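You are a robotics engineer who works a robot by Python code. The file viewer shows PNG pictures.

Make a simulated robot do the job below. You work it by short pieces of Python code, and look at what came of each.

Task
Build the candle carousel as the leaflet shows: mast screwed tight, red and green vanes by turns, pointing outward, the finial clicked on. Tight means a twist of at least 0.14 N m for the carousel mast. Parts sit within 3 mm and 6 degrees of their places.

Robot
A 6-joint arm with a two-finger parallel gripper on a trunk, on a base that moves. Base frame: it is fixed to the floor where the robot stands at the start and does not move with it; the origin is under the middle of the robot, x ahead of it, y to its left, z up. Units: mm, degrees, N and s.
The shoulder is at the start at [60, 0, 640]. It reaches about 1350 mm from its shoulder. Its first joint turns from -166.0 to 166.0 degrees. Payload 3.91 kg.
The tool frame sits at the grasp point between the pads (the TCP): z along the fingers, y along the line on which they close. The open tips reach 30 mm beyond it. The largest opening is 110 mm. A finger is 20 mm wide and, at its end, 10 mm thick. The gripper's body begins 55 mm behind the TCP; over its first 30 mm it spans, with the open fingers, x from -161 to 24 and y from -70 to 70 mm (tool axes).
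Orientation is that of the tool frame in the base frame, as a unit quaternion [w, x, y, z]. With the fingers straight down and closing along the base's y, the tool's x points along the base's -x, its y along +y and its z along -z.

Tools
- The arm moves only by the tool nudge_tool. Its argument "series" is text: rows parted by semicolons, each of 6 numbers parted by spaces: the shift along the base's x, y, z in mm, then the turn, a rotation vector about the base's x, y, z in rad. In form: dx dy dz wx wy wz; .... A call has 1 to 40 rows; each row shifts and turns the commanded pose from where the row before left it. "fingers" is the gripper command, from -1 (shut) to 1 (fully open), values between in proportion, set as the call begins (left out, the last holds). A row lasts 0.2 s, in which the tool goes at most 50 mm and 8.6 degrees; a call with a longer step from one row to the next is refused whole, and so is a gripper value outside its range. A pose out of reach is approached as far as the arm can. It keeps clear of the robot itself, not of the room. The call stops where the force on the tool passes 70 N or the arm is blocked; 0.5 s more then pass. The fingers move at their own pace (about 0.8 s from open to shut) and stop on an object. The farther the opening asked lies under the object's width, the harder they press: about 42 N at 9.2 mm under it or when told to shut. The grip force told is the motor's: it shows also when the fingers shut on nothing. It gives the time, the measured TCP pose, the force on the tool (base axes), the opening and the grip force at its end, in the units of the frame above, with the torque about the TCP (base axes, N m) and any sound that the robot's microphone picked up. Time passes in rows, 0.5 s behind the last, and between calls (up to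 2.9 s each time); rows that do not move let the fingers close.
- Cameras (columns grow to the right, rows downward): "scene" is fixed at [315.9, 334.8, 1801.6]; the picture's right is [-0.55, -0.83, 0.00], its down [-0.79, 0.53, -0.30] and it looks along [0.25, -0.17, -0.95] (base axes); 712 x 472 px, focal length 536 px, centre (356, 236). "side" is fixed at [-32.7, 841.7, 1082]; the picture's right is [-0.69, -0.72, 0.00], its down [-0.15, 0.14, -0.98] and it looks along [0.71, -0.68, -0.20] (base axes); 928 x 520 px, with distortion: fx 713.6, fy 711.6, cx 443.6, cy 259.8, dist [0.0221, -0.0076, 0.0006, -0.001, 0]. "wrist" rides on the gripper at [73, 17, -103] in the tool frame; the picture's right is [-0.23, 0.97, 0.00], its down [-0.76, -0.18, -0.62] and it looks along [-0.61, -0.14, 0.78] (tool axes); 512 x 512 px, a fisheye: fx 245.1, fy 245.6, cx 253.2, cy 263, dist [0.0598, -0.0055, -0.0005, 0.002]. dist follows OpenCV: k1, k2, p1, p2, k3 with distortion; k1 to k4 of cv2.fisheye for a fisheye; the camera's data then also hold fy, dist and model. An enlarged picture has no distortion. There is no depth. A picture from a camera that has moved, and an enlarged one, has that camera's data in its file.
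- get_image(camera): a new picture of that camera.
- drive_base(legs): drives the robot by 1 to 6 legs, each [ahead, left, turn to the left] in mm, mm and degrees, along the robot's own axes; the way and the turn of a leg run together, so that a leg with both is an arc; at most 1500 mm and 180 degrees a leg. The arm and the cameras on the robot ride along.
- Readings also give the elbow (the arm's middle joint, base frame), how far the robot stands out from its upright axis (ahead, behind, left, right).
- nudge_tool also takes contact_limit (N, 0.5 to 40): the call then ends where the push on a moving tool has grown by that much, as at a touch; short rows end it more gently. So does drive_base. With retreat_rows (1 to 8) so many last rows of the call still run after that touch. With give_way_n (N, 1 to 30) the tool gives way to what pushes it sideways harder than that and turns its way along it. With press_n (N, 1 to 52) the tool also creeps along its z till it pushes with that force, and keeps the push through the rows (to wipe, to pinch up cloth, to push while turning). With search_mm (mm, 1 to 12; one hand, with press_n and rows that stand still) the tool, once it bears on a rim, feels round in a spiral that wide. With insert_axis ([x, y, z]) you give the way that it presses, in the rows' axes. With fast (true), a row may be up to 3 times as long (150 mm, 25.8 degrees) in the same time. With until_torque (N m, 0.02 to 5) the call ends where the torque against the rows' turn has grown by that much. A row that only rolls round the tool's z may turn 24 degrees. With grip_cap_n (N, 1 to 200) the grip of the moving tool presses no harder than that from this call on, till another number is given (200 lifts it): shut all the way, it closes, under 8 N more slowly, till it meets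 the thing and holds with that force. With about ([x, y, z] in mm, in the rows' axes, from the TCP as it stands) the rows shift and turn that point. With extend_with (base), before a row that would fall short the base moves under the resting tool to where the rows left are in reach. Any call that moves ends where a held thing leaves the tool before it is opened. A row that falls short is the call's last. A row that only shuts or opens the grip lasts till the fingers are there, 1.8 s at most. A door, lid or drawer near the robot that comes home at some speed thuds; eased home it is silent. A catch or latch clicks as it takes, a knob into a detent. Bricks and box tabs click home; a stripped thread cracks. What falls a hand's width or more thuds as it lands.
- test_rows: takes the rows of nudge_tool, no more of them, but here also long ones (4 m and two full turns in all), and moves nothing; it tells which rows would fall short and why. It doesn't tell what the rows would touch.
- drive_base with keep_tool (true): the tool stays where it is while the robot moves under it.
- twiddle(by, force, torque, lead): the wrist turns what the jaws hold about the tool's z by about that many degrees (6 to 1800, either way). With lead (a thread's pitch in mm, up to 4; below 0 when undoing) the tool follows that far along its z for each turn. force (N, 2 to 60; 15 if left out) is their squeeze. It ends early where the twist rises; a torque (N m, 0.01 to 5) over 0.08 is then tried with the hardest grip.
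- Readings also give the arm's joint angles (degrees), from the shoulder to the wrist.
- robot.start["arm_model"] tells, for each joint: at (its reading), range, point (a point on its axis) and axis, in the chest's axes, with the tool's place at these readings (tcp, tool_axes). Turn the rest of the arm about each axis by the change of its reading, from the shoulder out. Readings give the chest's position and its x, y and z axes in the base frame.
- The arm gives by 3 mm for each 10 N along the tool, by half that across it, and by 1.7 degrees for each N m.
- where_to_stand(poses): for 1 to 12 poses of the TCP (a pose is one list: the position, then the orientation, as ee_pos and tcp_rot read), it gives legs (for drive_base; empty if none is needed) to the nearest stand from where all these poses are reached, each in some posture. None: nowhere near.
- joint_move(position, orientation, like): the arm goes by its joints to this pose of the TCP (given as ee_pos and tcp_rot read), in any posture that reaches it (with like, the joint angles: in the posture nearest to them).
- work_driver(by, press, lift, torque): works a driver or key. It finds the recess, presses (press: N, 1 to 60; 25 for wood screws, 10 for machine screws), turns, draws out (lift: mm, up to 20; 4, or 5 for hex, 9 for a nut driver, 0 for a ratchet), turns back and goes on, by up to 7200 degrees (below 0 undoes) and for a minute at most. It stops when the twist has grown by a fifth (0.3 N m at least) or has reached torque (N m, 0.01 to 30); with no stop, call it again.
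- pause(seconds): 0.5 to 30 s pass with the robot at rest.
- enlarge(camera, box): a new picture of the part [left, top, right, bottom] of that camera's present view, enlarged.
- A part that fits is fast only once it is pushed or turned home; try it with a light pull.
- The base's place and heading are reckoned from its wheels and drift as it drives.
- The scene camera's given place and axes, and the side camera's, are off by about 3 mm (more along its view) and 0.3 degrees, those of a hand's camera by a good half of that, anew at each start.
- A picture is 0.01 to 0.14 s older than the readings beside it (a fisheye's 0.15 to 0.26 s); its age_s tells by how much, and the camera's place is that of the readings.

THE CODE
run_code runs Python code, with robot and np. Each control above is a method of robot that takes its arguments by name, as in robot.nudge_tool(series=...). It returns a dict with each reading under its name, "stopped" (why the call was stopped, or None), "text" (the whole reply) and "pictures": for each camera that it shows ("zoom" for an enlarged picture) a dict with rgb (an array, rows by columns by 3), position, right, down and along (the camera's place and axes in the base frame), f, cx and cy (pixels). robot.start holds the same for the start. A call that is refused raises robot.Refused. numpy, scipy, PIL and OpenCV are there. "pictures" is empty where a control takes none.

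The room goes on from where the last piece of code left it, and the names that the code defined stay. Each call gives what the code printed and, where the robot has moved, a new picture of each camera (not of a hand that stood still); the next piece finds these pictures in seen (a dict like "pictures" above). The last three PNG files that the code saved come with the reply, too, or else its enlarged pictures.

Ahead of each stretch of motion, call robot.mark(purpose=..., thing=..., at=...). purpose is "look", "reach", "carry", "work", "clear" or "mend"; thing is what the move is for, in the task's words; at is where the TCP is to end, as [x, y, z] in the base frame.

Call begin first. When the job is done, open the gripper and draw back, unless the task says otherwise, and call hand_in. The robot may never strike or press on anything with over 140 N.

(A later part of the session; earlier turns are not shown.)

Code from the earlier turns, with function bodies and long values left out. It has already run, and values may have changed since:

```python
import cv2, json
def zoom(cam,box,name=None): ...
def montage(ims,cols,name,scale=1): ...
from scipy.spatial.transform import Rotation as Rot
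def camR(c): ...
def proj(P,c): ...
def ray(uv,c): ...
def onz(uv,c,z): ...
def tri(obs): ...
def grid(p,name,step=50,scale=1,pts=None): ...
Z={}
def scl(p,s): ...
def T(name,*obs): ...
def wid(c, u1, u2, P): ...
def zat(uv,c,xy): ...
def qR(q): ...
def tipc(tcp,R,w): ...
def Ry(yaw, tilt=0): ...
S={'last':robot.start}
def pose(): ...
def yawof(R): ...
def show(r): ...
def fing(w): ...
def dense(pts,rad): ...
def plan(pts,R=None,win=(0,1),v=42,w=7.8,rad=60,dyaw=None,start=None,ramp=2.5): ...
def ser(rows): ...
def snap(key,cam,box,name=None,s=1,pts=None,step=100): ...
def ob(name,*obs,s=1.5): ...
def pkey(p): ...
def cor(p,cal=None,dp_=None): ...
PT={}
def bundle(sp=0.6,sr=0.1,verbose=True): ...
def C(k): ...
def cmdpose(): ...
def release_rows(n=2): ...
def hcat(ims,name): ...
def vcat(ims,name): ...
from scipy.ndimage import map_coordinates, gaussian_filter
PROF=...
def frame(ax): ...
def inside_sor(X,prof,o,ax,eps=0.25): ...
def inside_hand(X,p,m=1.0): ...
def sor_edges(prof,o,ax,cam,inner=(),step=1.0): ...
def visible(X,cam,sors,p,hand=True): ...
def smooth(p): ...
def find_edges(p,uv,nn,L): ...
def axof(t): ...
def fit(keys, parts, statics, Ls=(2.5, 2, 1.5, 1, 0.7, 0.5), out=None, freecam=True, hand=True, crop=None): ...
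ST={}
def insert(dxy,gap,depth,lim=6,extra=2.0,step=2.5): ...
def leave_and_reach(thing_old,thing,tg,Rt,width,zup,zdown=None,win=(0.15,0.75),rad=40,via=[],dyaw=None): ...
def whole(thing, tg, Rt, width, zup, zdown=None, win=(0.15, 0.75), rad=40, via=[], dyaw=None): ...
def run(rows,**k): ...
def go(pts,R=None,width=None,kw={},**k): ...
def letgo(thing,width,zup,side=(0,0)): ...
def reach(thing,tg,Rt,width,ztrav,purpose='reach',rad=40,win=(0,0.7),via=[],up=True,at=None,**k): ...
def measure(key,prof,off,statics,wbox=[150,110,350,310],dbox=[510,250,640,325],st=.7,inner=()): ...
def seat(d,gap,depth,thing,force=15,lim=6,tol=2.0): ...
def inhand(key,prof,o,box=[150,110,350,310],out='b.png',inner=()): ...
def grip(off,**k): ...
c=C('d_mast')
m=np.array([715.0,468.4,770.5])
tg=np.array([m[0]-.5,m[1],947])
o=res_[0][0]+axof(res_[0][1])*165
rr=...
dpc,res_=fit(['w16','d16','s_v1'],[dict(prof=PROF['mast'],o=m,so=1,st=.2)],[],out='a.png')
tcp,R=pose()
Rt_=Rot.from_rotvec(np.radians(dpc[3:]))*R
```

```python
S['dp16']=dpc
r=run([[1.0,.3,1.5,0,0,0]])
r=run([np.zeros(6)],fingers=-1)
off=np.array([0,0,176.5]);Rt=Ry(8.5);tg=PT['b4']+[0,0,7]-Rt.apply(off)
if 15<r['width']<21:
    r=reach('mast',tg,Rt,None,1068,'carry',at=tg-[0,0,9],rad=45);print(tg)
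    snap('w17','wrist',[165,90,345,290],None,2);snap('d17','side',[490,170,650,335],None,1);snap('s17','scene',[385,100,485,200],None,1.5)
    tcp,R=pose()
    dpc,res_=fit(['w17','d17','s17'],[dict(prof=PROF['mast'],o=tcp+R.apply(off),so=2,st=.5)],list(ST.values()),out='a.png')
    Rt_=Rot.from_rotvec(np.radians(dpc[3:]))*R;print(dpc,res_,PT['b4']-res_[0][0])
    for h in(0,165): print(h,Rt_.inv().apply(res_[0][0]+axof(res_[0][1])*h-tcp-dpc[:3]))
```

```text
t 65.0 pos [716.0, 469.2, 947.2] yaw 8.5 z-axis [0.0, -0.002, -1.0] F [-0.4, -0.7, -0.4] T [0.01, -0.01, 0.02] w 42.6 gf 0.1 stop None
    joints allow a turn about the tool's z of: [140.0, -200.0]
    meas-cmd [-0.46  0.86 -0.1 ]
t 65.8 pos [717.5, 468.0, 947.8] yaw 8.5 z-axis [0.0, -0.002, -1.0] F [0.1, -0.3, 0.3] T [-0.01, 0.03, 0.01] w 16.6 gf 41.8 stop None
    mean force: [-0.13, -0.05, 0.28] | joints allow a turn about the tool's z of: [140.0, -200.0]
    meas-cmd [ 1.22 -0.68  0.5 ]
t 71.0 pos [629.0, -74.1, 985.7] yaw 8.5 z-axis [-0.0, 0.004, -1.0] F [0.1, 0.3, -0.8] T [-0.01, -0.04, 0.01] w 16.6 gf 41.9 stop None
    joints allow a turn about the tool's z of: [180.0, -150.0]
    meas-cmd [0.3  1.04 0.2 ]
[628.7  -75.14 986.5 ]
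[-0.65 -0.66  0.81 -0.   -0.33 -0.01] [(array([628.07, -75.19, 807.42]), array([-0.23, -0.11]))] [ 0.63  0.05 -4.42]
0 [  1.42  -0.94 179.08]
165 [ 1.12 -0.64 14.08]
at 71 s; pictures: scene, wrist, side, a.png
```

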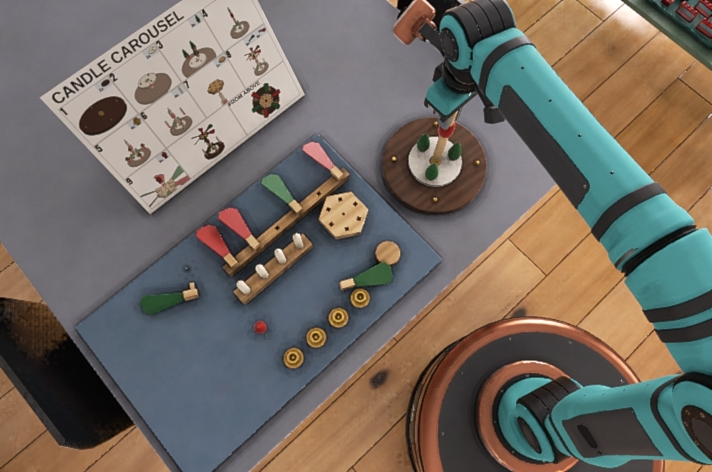

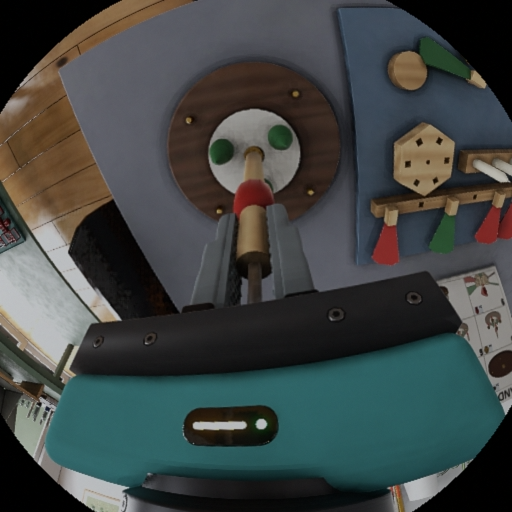

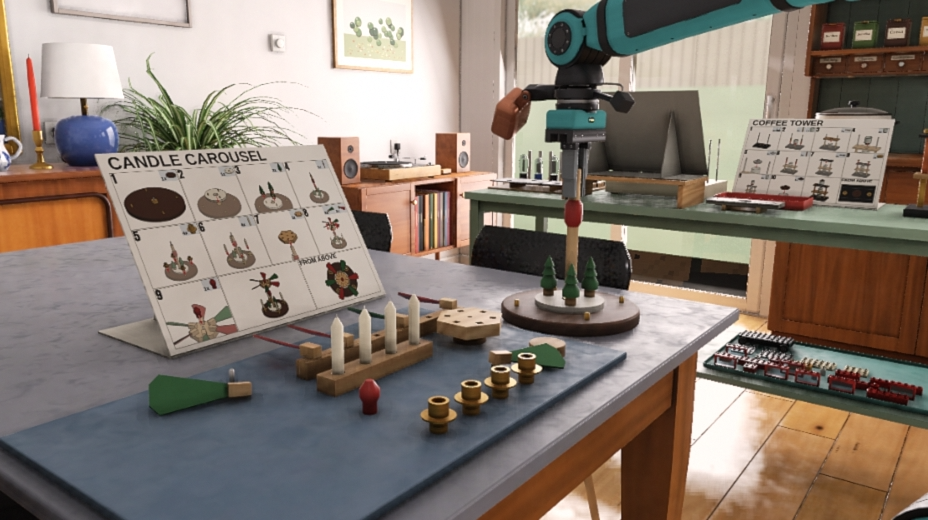

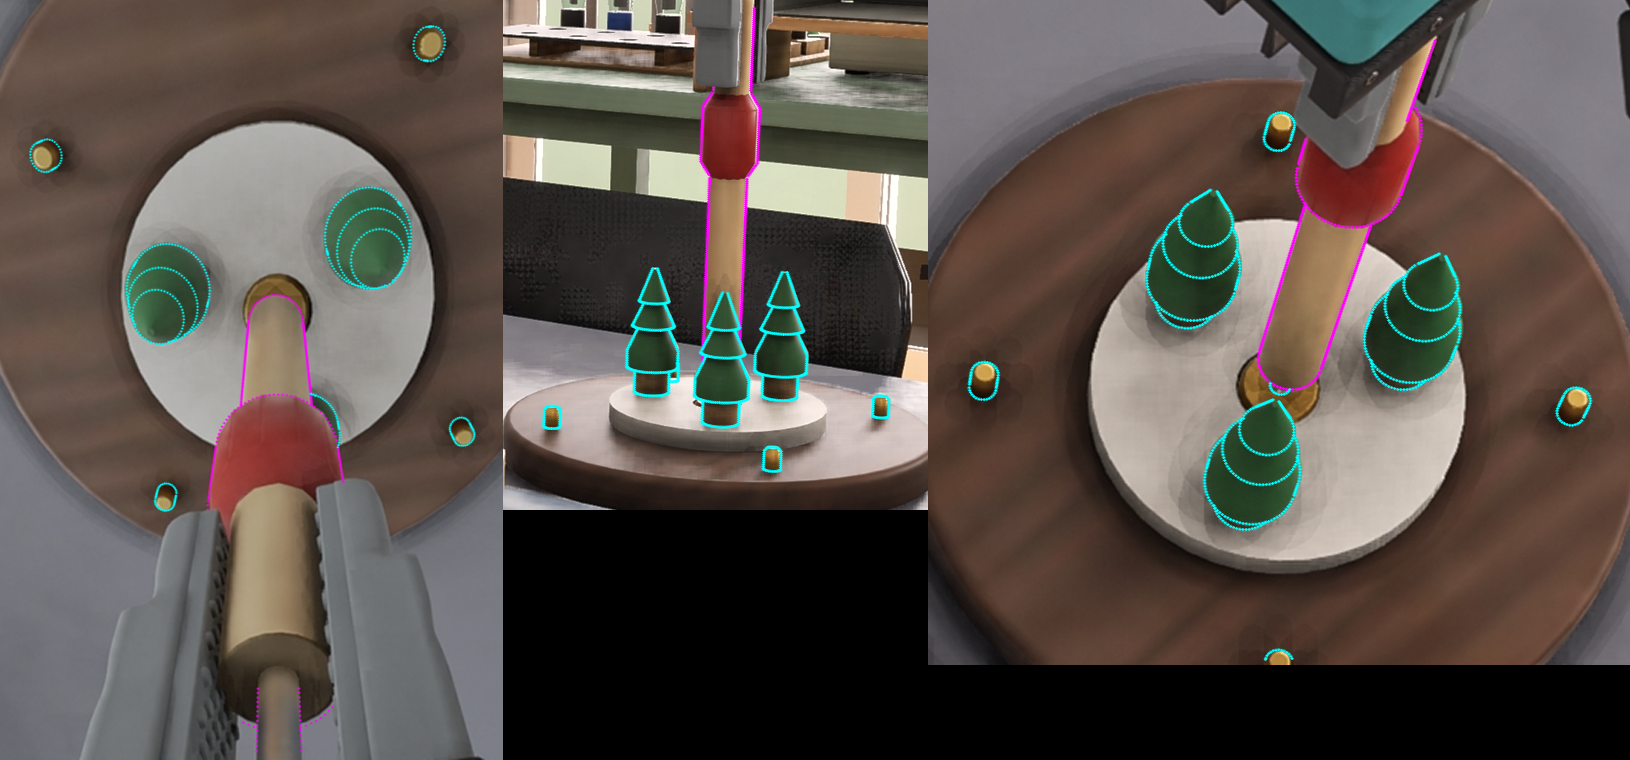

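```python
z0=pose()[0][2]
r=insert([0.6,0.0],4.4,13,lim=5,extra=1,step=2);print('sank',z0-pose()[0][2])
def mastfit(k,off=[1,-.5,178.5]):
    snap('w'+k,'wrist',[165,90,345,290],None,2);snap('d'+k,'side',[490,170,650,335],None,1);snap('s'+k,'scene',[385,100,485,200],None,1.5)
    tcp,R=pose()
    dpc,res_=fit(['w'+k,'d'+k,'s'+k],[dict(prof=PROF['mast'],o=tcp+R.apply(off),so=2,st=.5)],list(ST.values()),out='a.png')
    Rt_=Rot.from_rotvec(np.radians(dpc[3:]))*R;print(dpc,res_,PT['b4']-res_[0][0])
    for h in(0,165): print(h,Rt_.inv().apply(res_[0][0]+axof(res_[0][1])*h-tcp-dpc[:3]))
    return res_[0]
mm=mastfit('18')
```

```text
t 73.2 pos [629.5, -74.9, 972.7] yaw 8.5 z-axis [-0.002, 0.002, -1.0] F [-1.6, -2.0, -0.8] T [-0.06, 0.02, 0.0] w 16.6 gf 41.1 stop stopped in row 9: the force on the tool changed by as much as was asked; the commanded pose now lies on the row's line, as far along as the tool got
    joints allow a turn about the tool's z of: [180.0, -150.0] | stopped in row 9: the force on the tool changed by as much as was asked; the commanded pose now lies on the row's line, as far along as the tool got
sank 13.0
[ 0.85  0.13 -0.16  0.02 -0.19  0.  ] [(array([628.84, -75.13, 794.84]), array([-0.07, -0.1 ]))] [-0.14 -0.01  8.17]
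0 [  1.79  -0.48 177.7 ]
165 [ 1.79 -0.4  12.7 ]
at 73 s; pictures: scene, wrist, side, a.png
```

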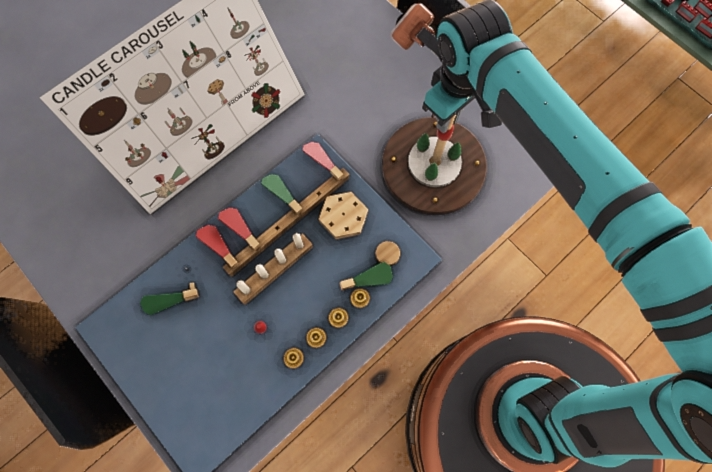

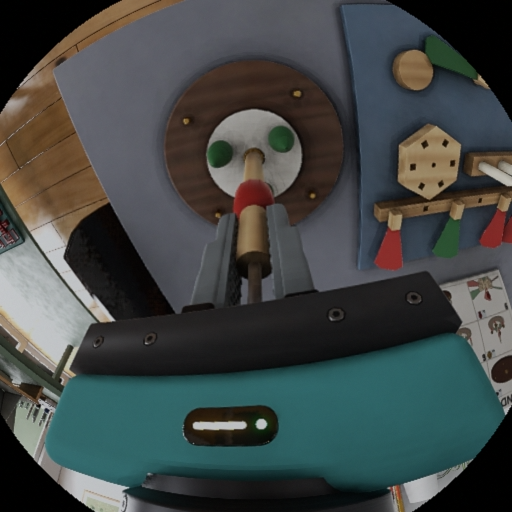

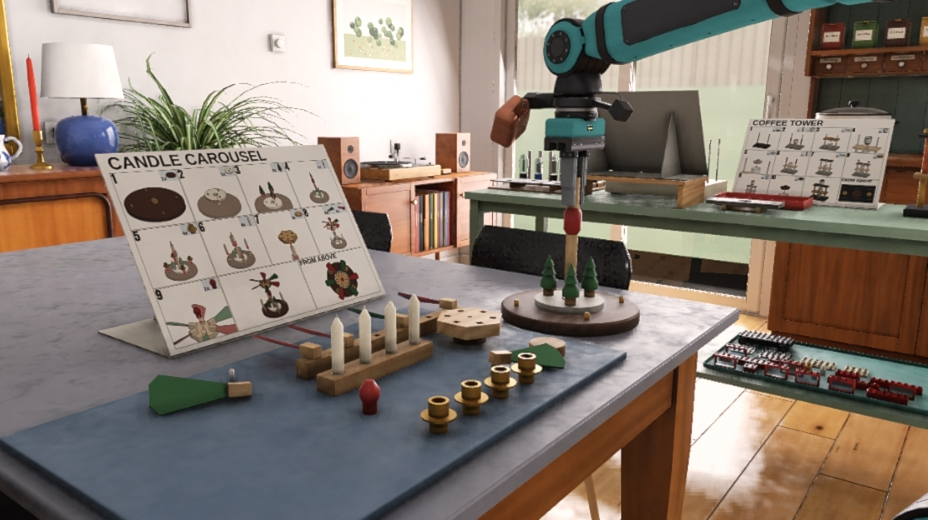

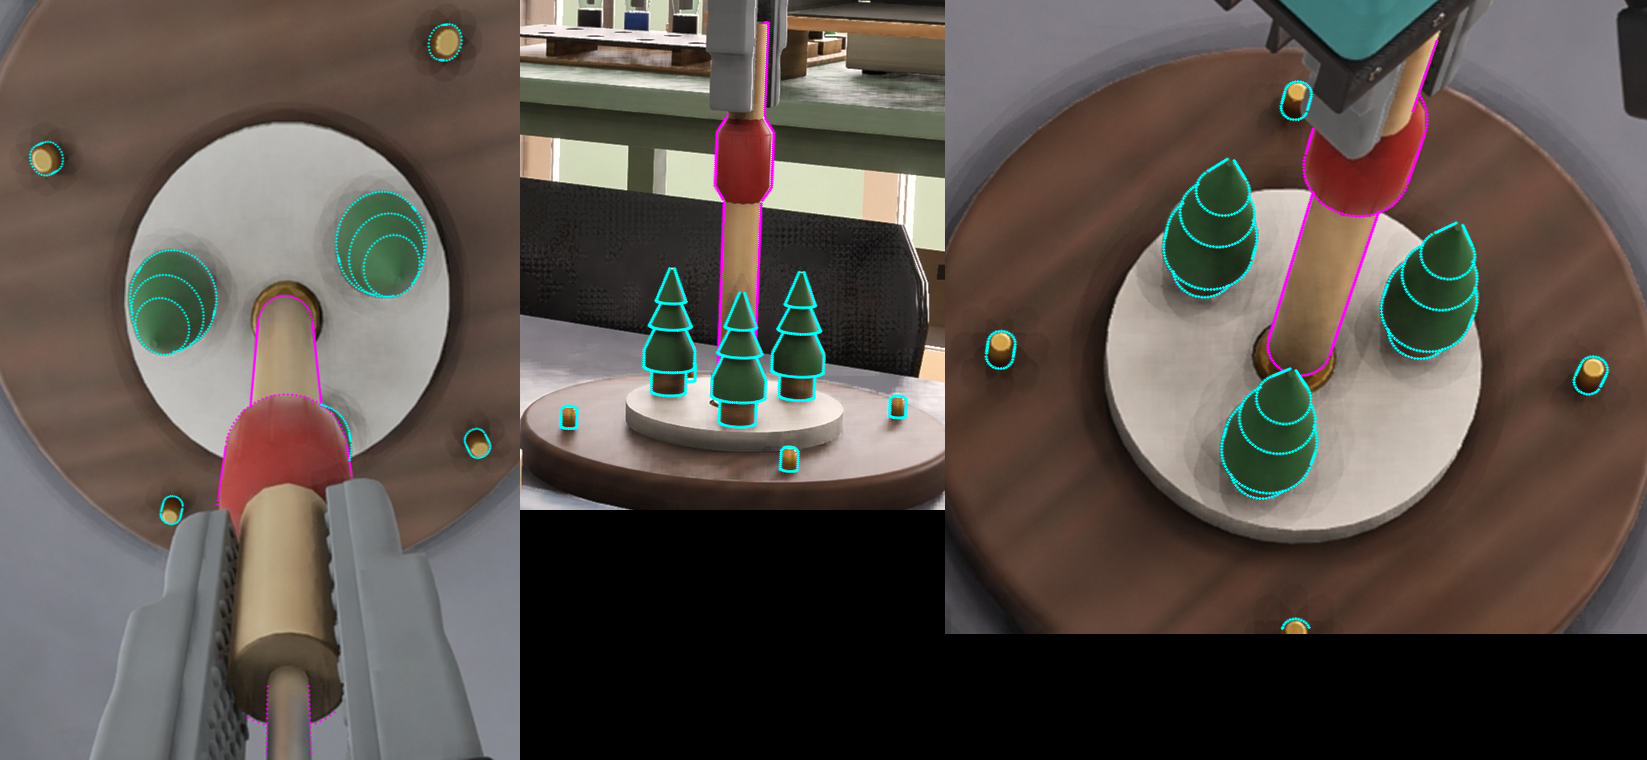

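```python
robot.mark(purpose='work',thing='mast',at=[629,-75,968])
r=run([[0,0,0,0,0,-0.1465]]*20,press_n=5,about=[-1.3,-0.5,0],until_torque=0.15)
mm=mastfit('19')
```

```text
t 77.7 pos [626.3, -76.9, 973.3] yaw -159.1 z-axis [0.002, 0.0, -1.0] F [1.2, 1.8, 2.6] T [-0.02, 0.02, 0.06] w 16.6 gf 41.8 stop None
    joints allow a turn about the tool's z of: [20.0, -320.0]
[-0.02  0.43  0.93  0.07  0.2   2.96] [(array([628.62, -74.99, 794.85]), array([-0.1 , -0.15]))] [ 0.08 -0.15  8.15]
0 [  2.88  -0.05 179.38]
165 [ 2.33 -0.1  14.38]
at 78 s; pictures: scene, wrist, side, a.png
```

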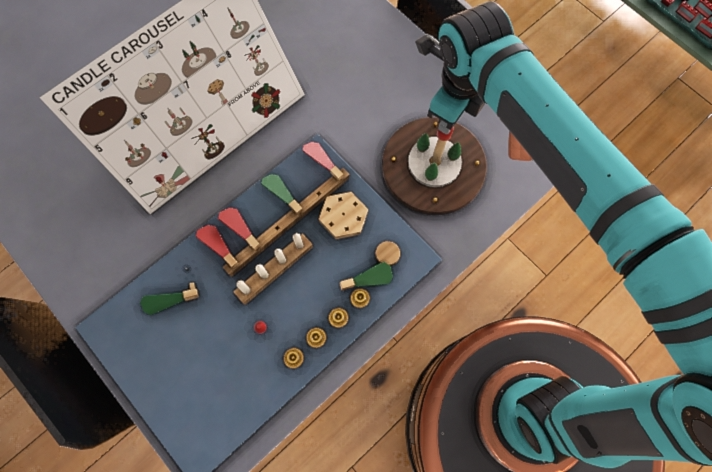

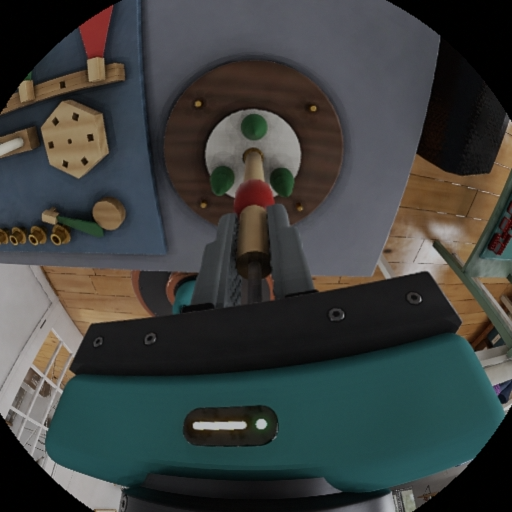

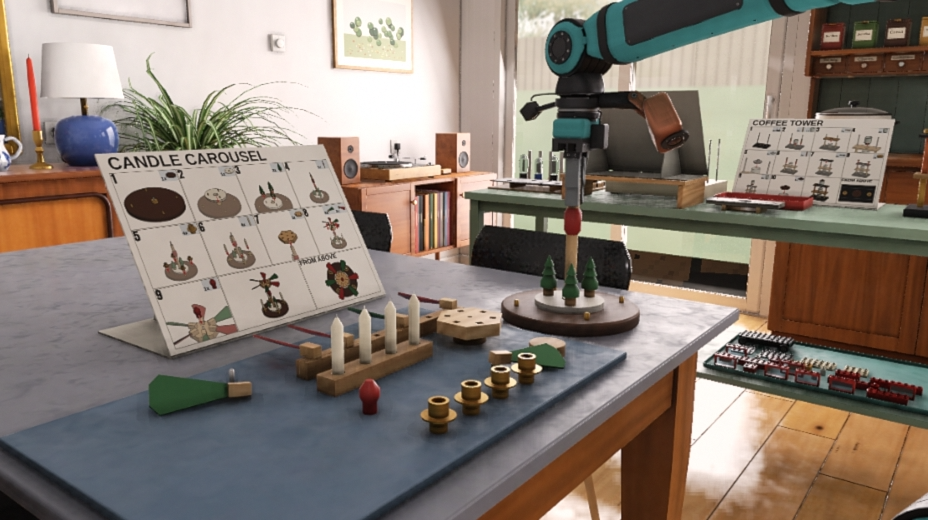

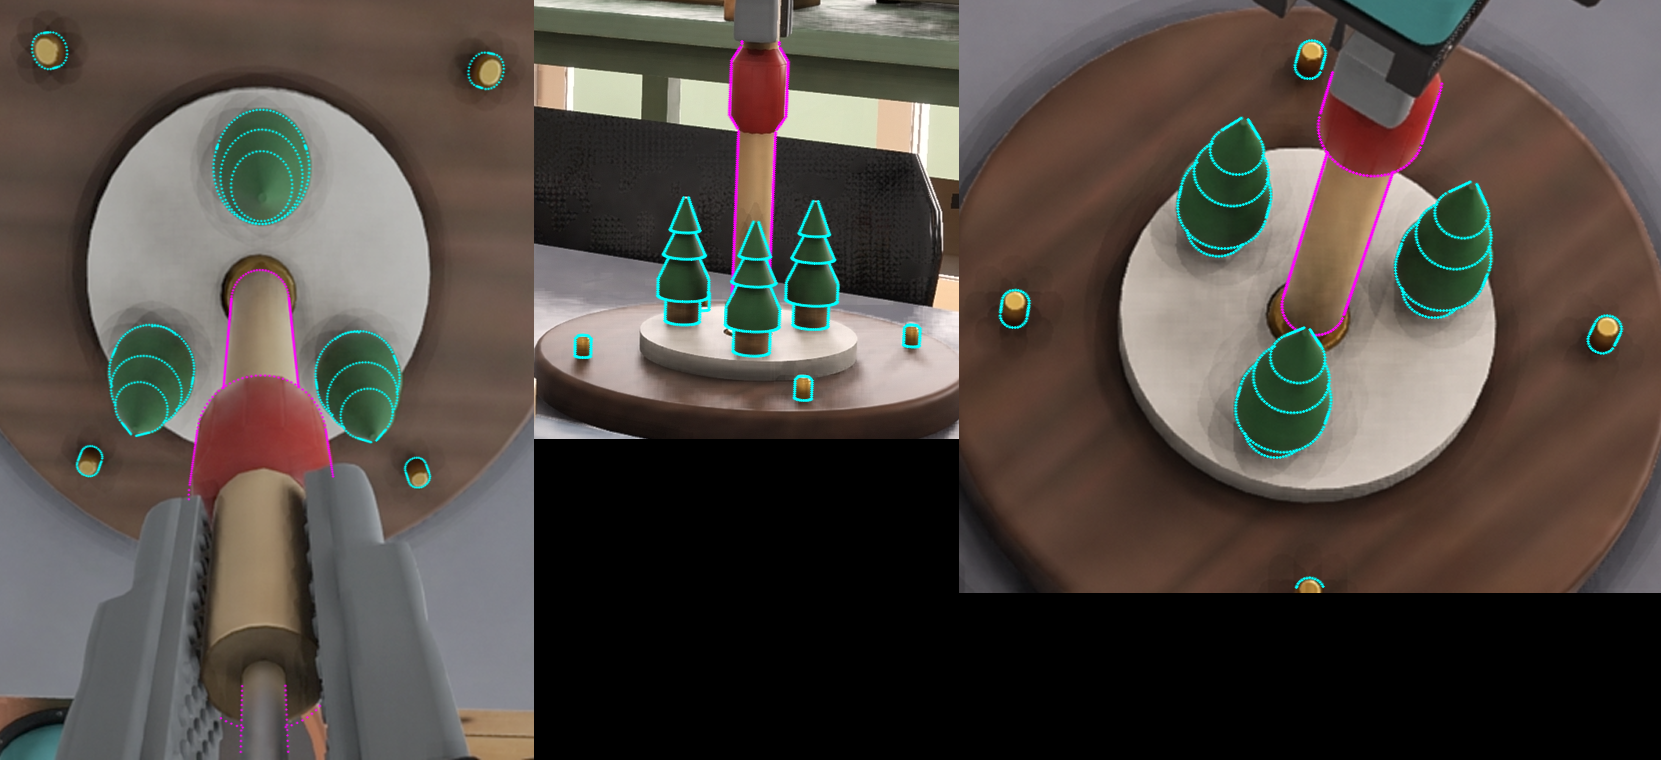

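```python
print(S['last']['text'])
snap('d19b','side',[490,170,650,335],None,1)
def vprof(k):
    p=Z[k];c=C(k);zs=np.arange(880,950,.1);uv=proj(np.c_[np.full(len(zs),628.6-5),np.full(len(zs),-75+7.5),zs],c)
    im=p['rgb'].astype(float);v=np.mean([map_coordinates(im[...,1]/(im[...,0]+1),[uv[:,1],uv[:,0]+d],order=1) for d in range(-6,7)],0)
    g=np.gradient(gaussian_filter(v,5));return zs[g.argmin()],zs[g.argmax()]
for k in('d17','d18','d19','d19b'):print(k,vprof(k))
hcat([cv2.resize(Z[k]['rgb'][60:260,400:530],None,fx=3,fy=3,interpolation=cv2.INTER_CUBIC) for k in('d18','d19','d19b')],'a.png')
```

```text
t: 77.7
ee_pos: [626.3, -76.9, 973.3]
tcp_rot: [0.0, 0.983, 0.181, 0.001]
force: [1.2, 1.8, 2.6]
torque: [-0.02, 0.02, 0.06]
width: 16.6
gripper_force: 41.8
joint angles: [7.7, -2.3, 0.0, 103.0, 0.0, 79.1, 151.4]
elbow: [80.8, -3.9, 1233.3]
joints allow a turn about the tool's z of: [20.0, -320.0]
robot x, y, heading: [1.0, 1.9, 0.2]
stands out: [726.0, 305.0, 305.0, 305.0]
chest position: [62.0, 0.1, 639.5]
chest axes: [[1.0, 0.0, -0.0028], [0.0, 1.0, 0.0001], [0.0028, -0.0001, 1.0]]
d17 (np.float64(907.5000000000063), np.float64(949.3000000000158))
d18 (np.float64(895.2000000000035), np.float64(937.400000000013))
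d19 (np.float64(894.7000000000033), np.float64(937.000000000013))
d19b (np.float64(894.7000000000033), np.float64(937.000000000013))
at 78 s; pictures: a.png
```

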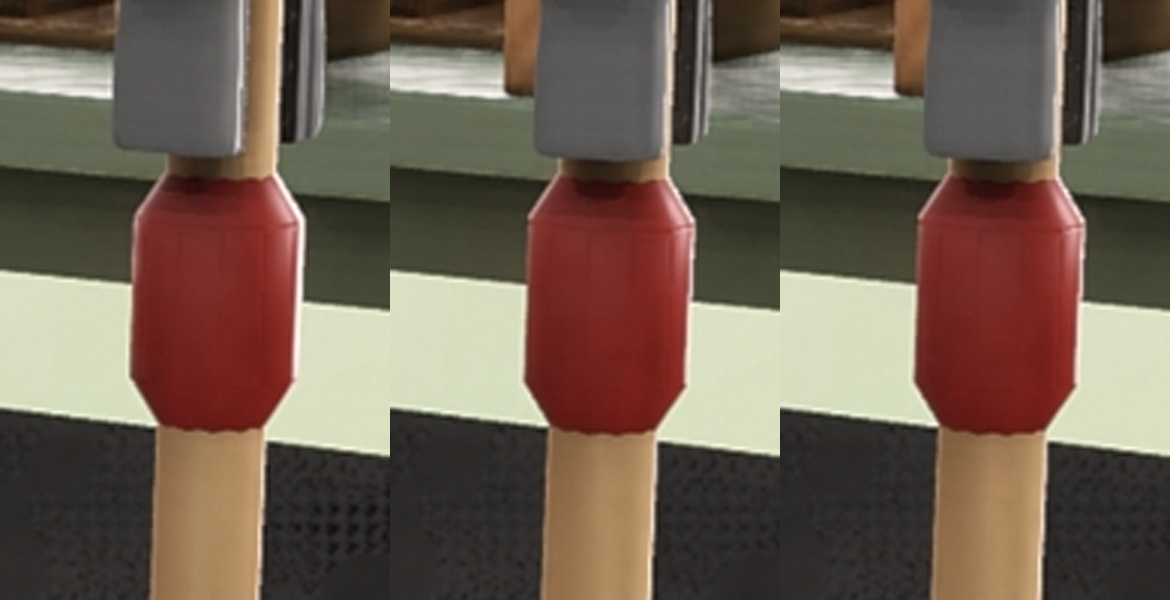

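```python
r=run([[0,0,0.8,0,0,0],[2.0,1.2,0,0,0,0.1]]+[[0,0,0,0,0,0.36]]*8+[[0,0,0,0,0,0.15]],fingers=fing(27))
snap('w20','wrist',[165,130,345,310],None,2)
tcp,R=pose()
dpc,res_=fit(['w20'],[dict(prof=PROF['mast'],o=np.array([628.6,-75,794.4]),so=.02,st=.02)],list(ST.values()),out='a.png')
Rt_=Rot.from_rotvec(np.radians(dpc[3:]))*R;print(dpc,res_)
for h in(0,165): print(h,Rt_.inv().apply(res_[0][0]+axof(res_[0][1])*h-tcp-dpc[:3]))
```

```text
t 80.8 pos [628.2, -74.8, 969.6] yaw 20.2 z-axis [0.005, 0.009, -1.0] F [-0.4, 0.3, 0.3] T [-0.02, 0.02, 0.0] w 26.9 gf 0.1 stop None
    joints allow a turn about the tool's z of: [200.0, -140.0]
    meas-cmd [ 0.08  1.17 -3.72]
[-1.26 -0.07  2.58 -0.19 -0.17  0.05] [(array([628.6, -75. , 794.4]), array([0., 0.]))]
0 [  0.07  -1.17 177.79]
165 [-1.4  -0.72 12.79]
at 81 s; pictures: scene, wrist, side, a.png
```

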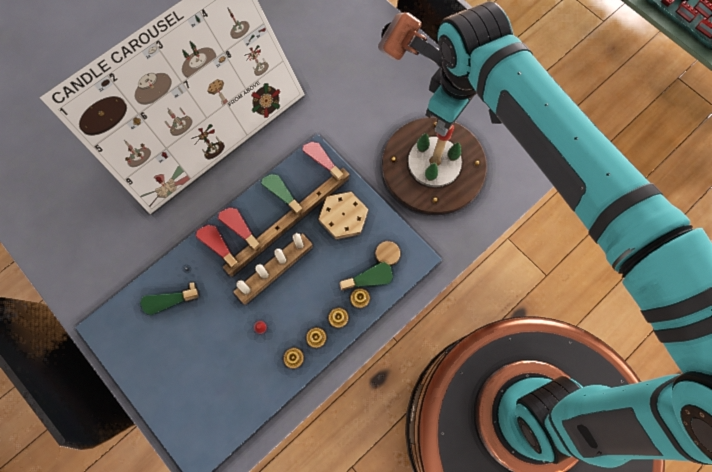

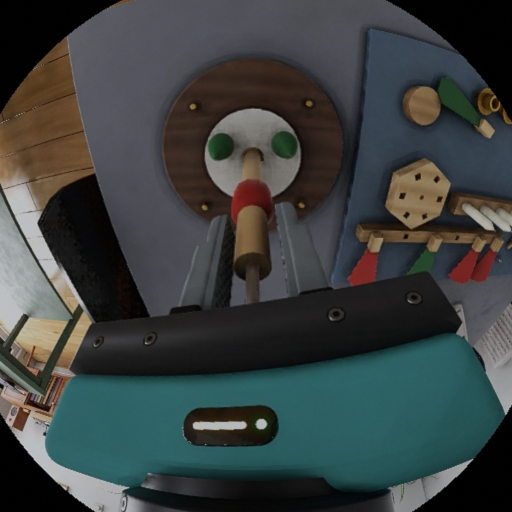

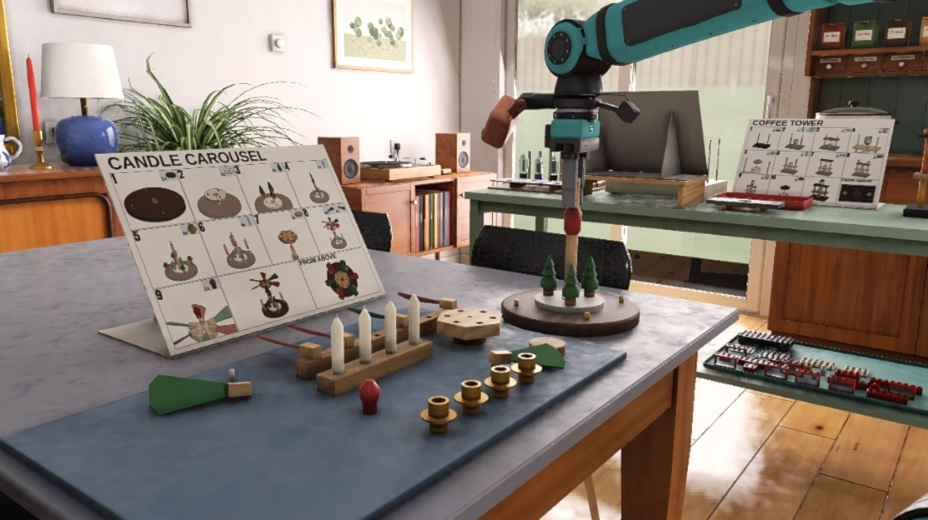

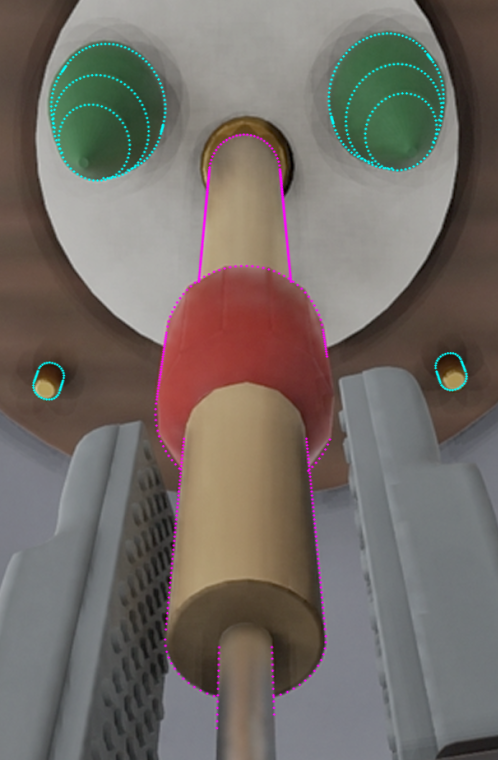

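```python
r=run([[0.7,-0.1,1.5,-0.0065,0.0035,0]])
r=show(robot.twiddle(by=1800,force=15,torque=0.2,lead=1.0))
snap('d21','side',[490,170,650,335],'a.png',1);print(vprof('d21'))
```

```text
t 81.4 pos [629.8, -75.5, 971.8] yaw 20.0 z-axis [-0.002, -0.0, -1.0] F [-0.2, 0.2, 0.7] T [0.02, 0.01, 0.01] w 26.9 gf 0.1 stop None
    joints allow a turn about the tool's z of: [200.0, -140.0]
    meas-cmd [ 0.95  0.1  -1.76]
t 148.3 pos [628.3, -74.8, 968.7] yaw -160.9 z-axis [0.0, -0.002, -1.0] F [-0.4, -0.6, 0.3] T [-0.01, -0.01, -0.01] w 28.0 gf 0.0 stop None
    mean force: [-0.39, -0.18, 0.02] | fingers rolled: 1260.0 | strokes: 8
(np.float64(891.3000000000026), np.float64(933.4000000000121))
at 148 s; pictures: scene, wrist, side, a.png
```

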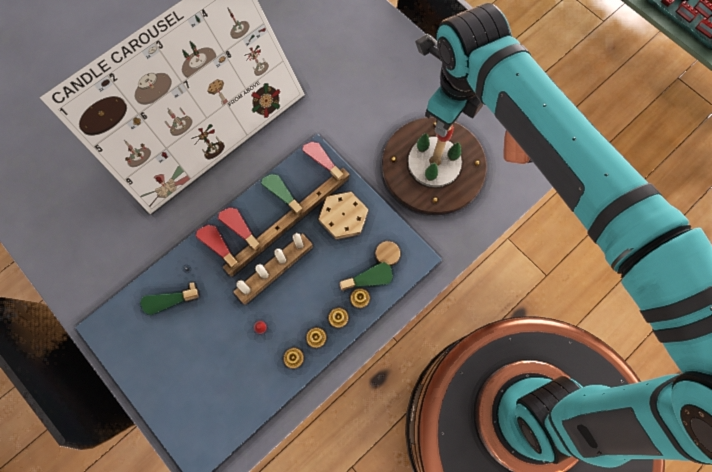

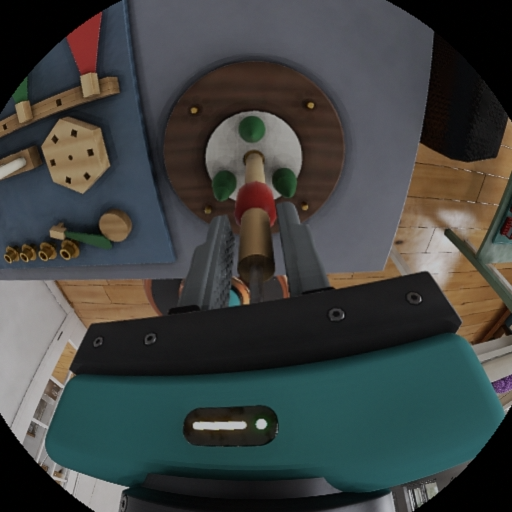

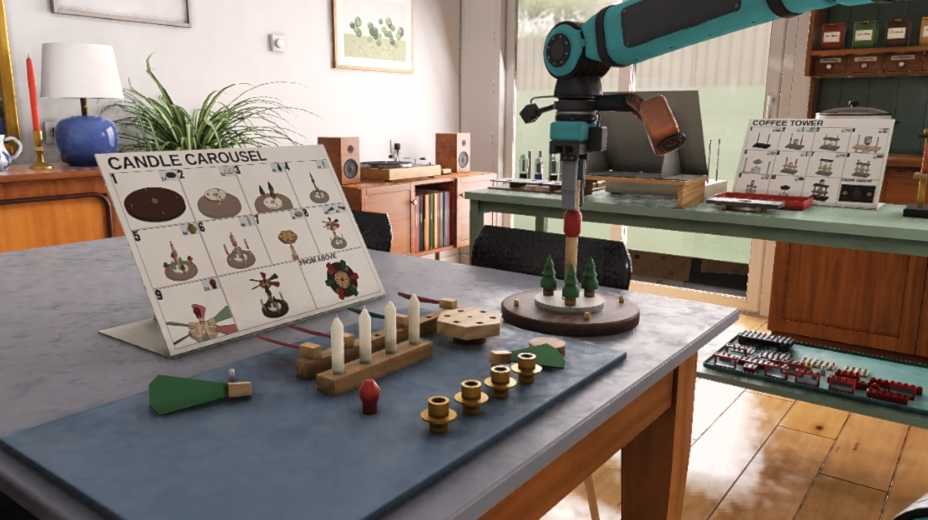

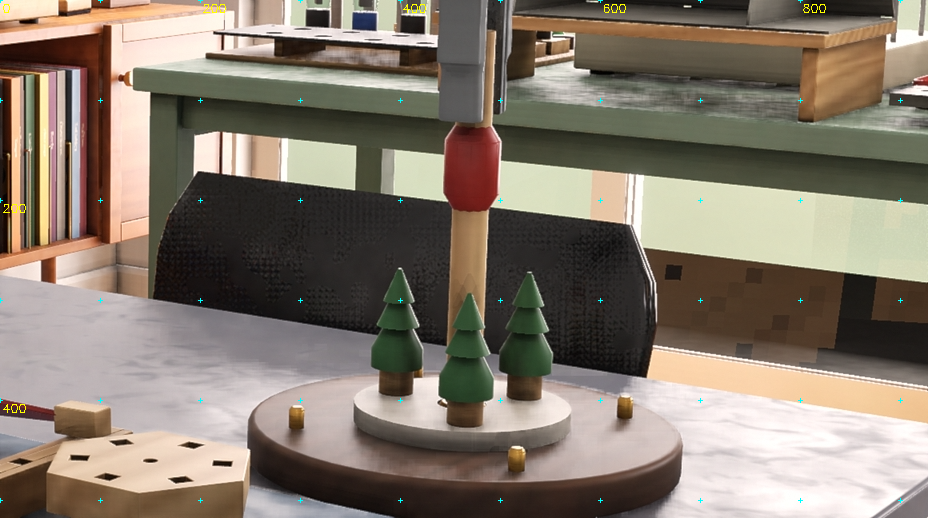

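```python
r=show(robot.twiddle(by=900,force=15,torque=0.2,lead=1.0))
print(r['text'])
snap('d22','side',[490,170,650,335],'a.png',1);print(vprof('d22'))
```

```text
t 179.7 pos [629.6, -74.0, 966.9] yaw 24.4 z-axis [0.0, -0.002, -1.0] F [0.1, -0.4, -0.2] T [0.03, 0.02, -0.01] w 27.8 gf 0.0 stop the twist at the wrist rose to the torque asked for
    mean force: [-0.09, 0.0, 0.1] | fingers rolled: 173.0 | strokes: 4 | stopped: the twist at the wrist rose to the torque asked for
t: 179.7
ee_pos: [629.6, -74.0, 966.9]
tcp_rot: [0.0, -0.211, 0.977, -0.001]
force: [0.1, -0.4, -0.2]
mean force: [-0.09, 0.0, 0.1]
torque: [0.03, 0.02, -0.01]
width: 27.8
gripper_force: 0.0
joint angles: [7.5, -2.1, 0.0, 103.2, -0.1, 78.9, -31.9]
elbow: [86.9, -4.8, 1234.8]
robot x, y, heading: [1.0, 1.9, 0.2]
stands out: [800.0, 305.0, 305.0, 305.0]
chest position: [62.0, 0.0, 639.5]
chest axes: [[1.0, 0.0, -0.0028], [0.0, 1.0, 0.0002], [0.0028, -0.0002, 1.0]]
fingers rolled: 173.0
strokes: 4
stopped: the twist at the wrist rose to the torque asked for
(np.float64(891.2000000000025), np.float64(933.5000000000122))
at 180 s; pictures: scene, wrist, side, a.png
```

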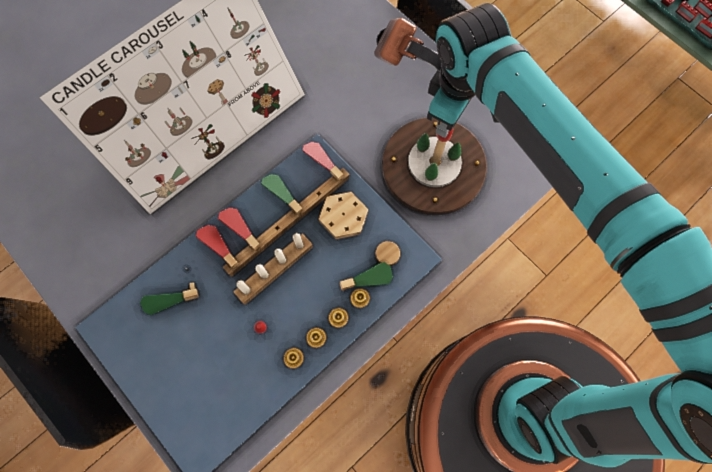

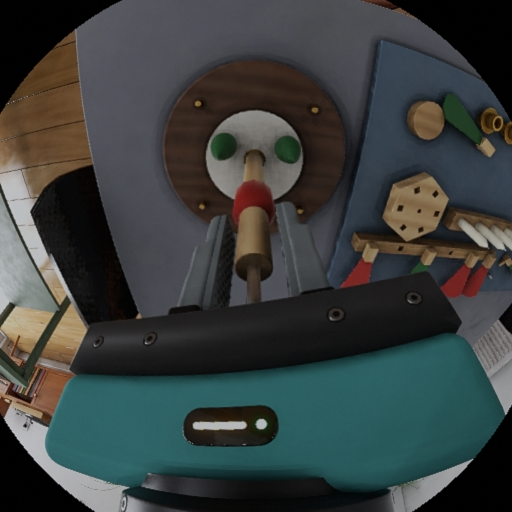

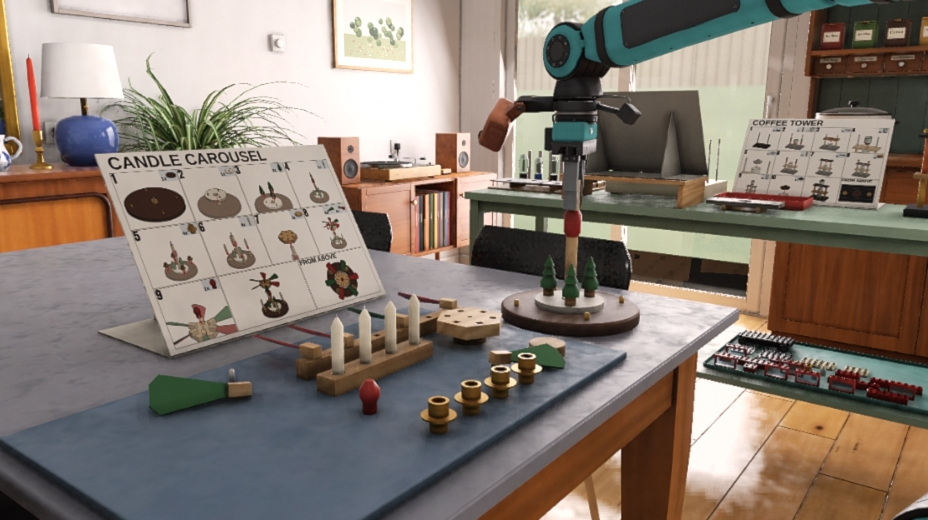

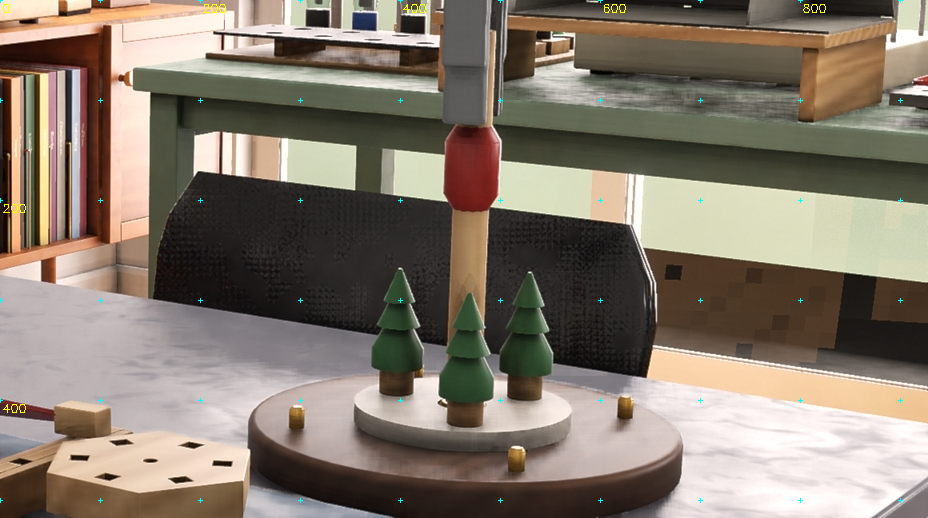

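```python
S['cmd']=pose()[0]
r=run([[-0.5,-0.5,1.5,0,0,0],np.zeros(6)],fingers=-1)
r=run([[0,0,0,0,0,-np.radians(0.4)]]*8,until_torque=0.26)
```

```text
t 180.6 pos [628.1, -75.9, 966.8] yaw 24.4 z-axis [-0.002, -0.0, -1.0] F [1.9, 0.8, -2.8] T [0.05, -0.04, -0.05] w 16.6 gf 42.0 stop None
    joints allow a turn about the tool's z of: [200.0, -140.0]
    meas-cmd [-1.  -1.4 -1.6]
t 184.0 pos [627.8, -76.7, 967.7] yaw 20.9 z-axis [-0.003, -0.005, -1.0] F [0.0, -2.1, -2.1] T [-0.02, 0.01, -0.02] w 16.6 gf 42.4 stop None
    joints allow a turn about the tool's z of: [200.0, -140.0]
    meas-cmd [-1.3 -2.2 -0.7]
at 184 s; pictures: scene, wrist, side
```

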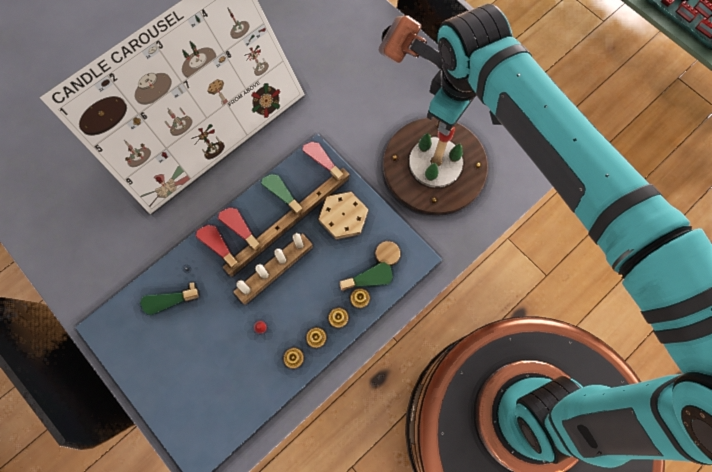

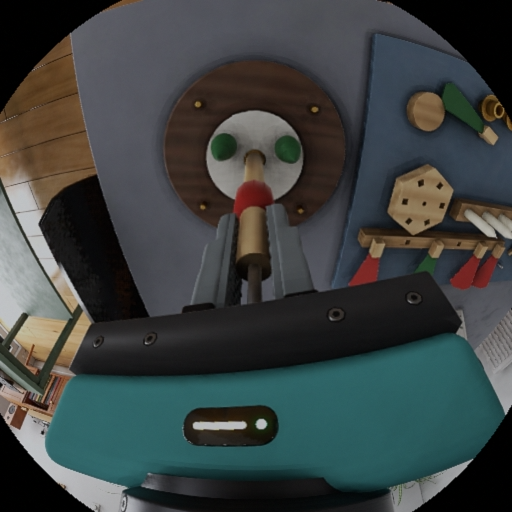

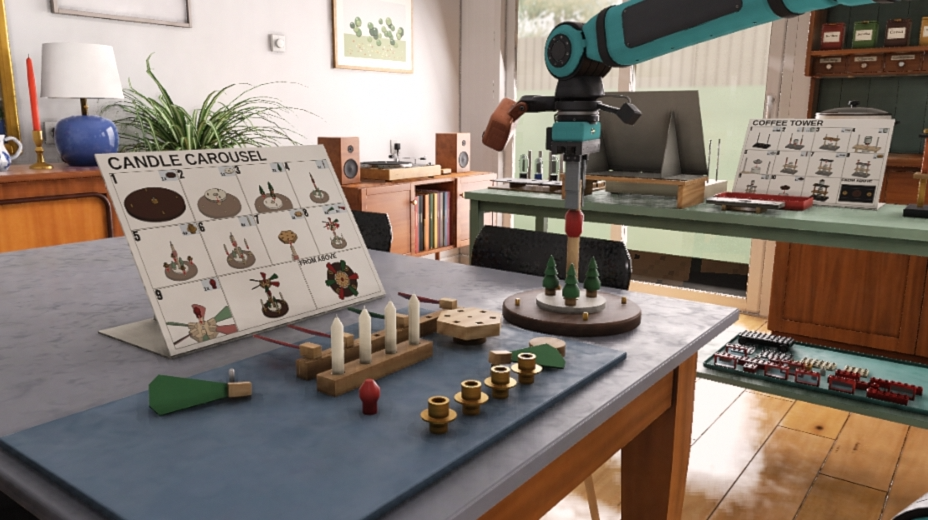

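```python
r=run([np.zeros(6)]*4+[[0,0,0,0,0,-np.radians(0.4)]]*8,press_n=20,until_torque=0.24)
snap('s23','scene',[375,110,495,210],'a.png',1.5)
```

```text
t 186.0 pos [628.2, -77.0, 967.6] yaw 20.5 z-axis [-0.006, -0.003, -1.0] F [-1.5, -2.1, 0.8] T [-0.04, -0.03, -0.08] w 16.6 gf 42.0 stop stopped in row 8: the torque grew by the amount asked; the commanded pose is now the measured one
    joints allow a turn about the tool's z of: [200.0, -140.0] | stopped in row 8: the torque grew by the amount asked; the commanded pose is now the measured one
at 186 s; pictures: scene, wrist, side, a.png
```

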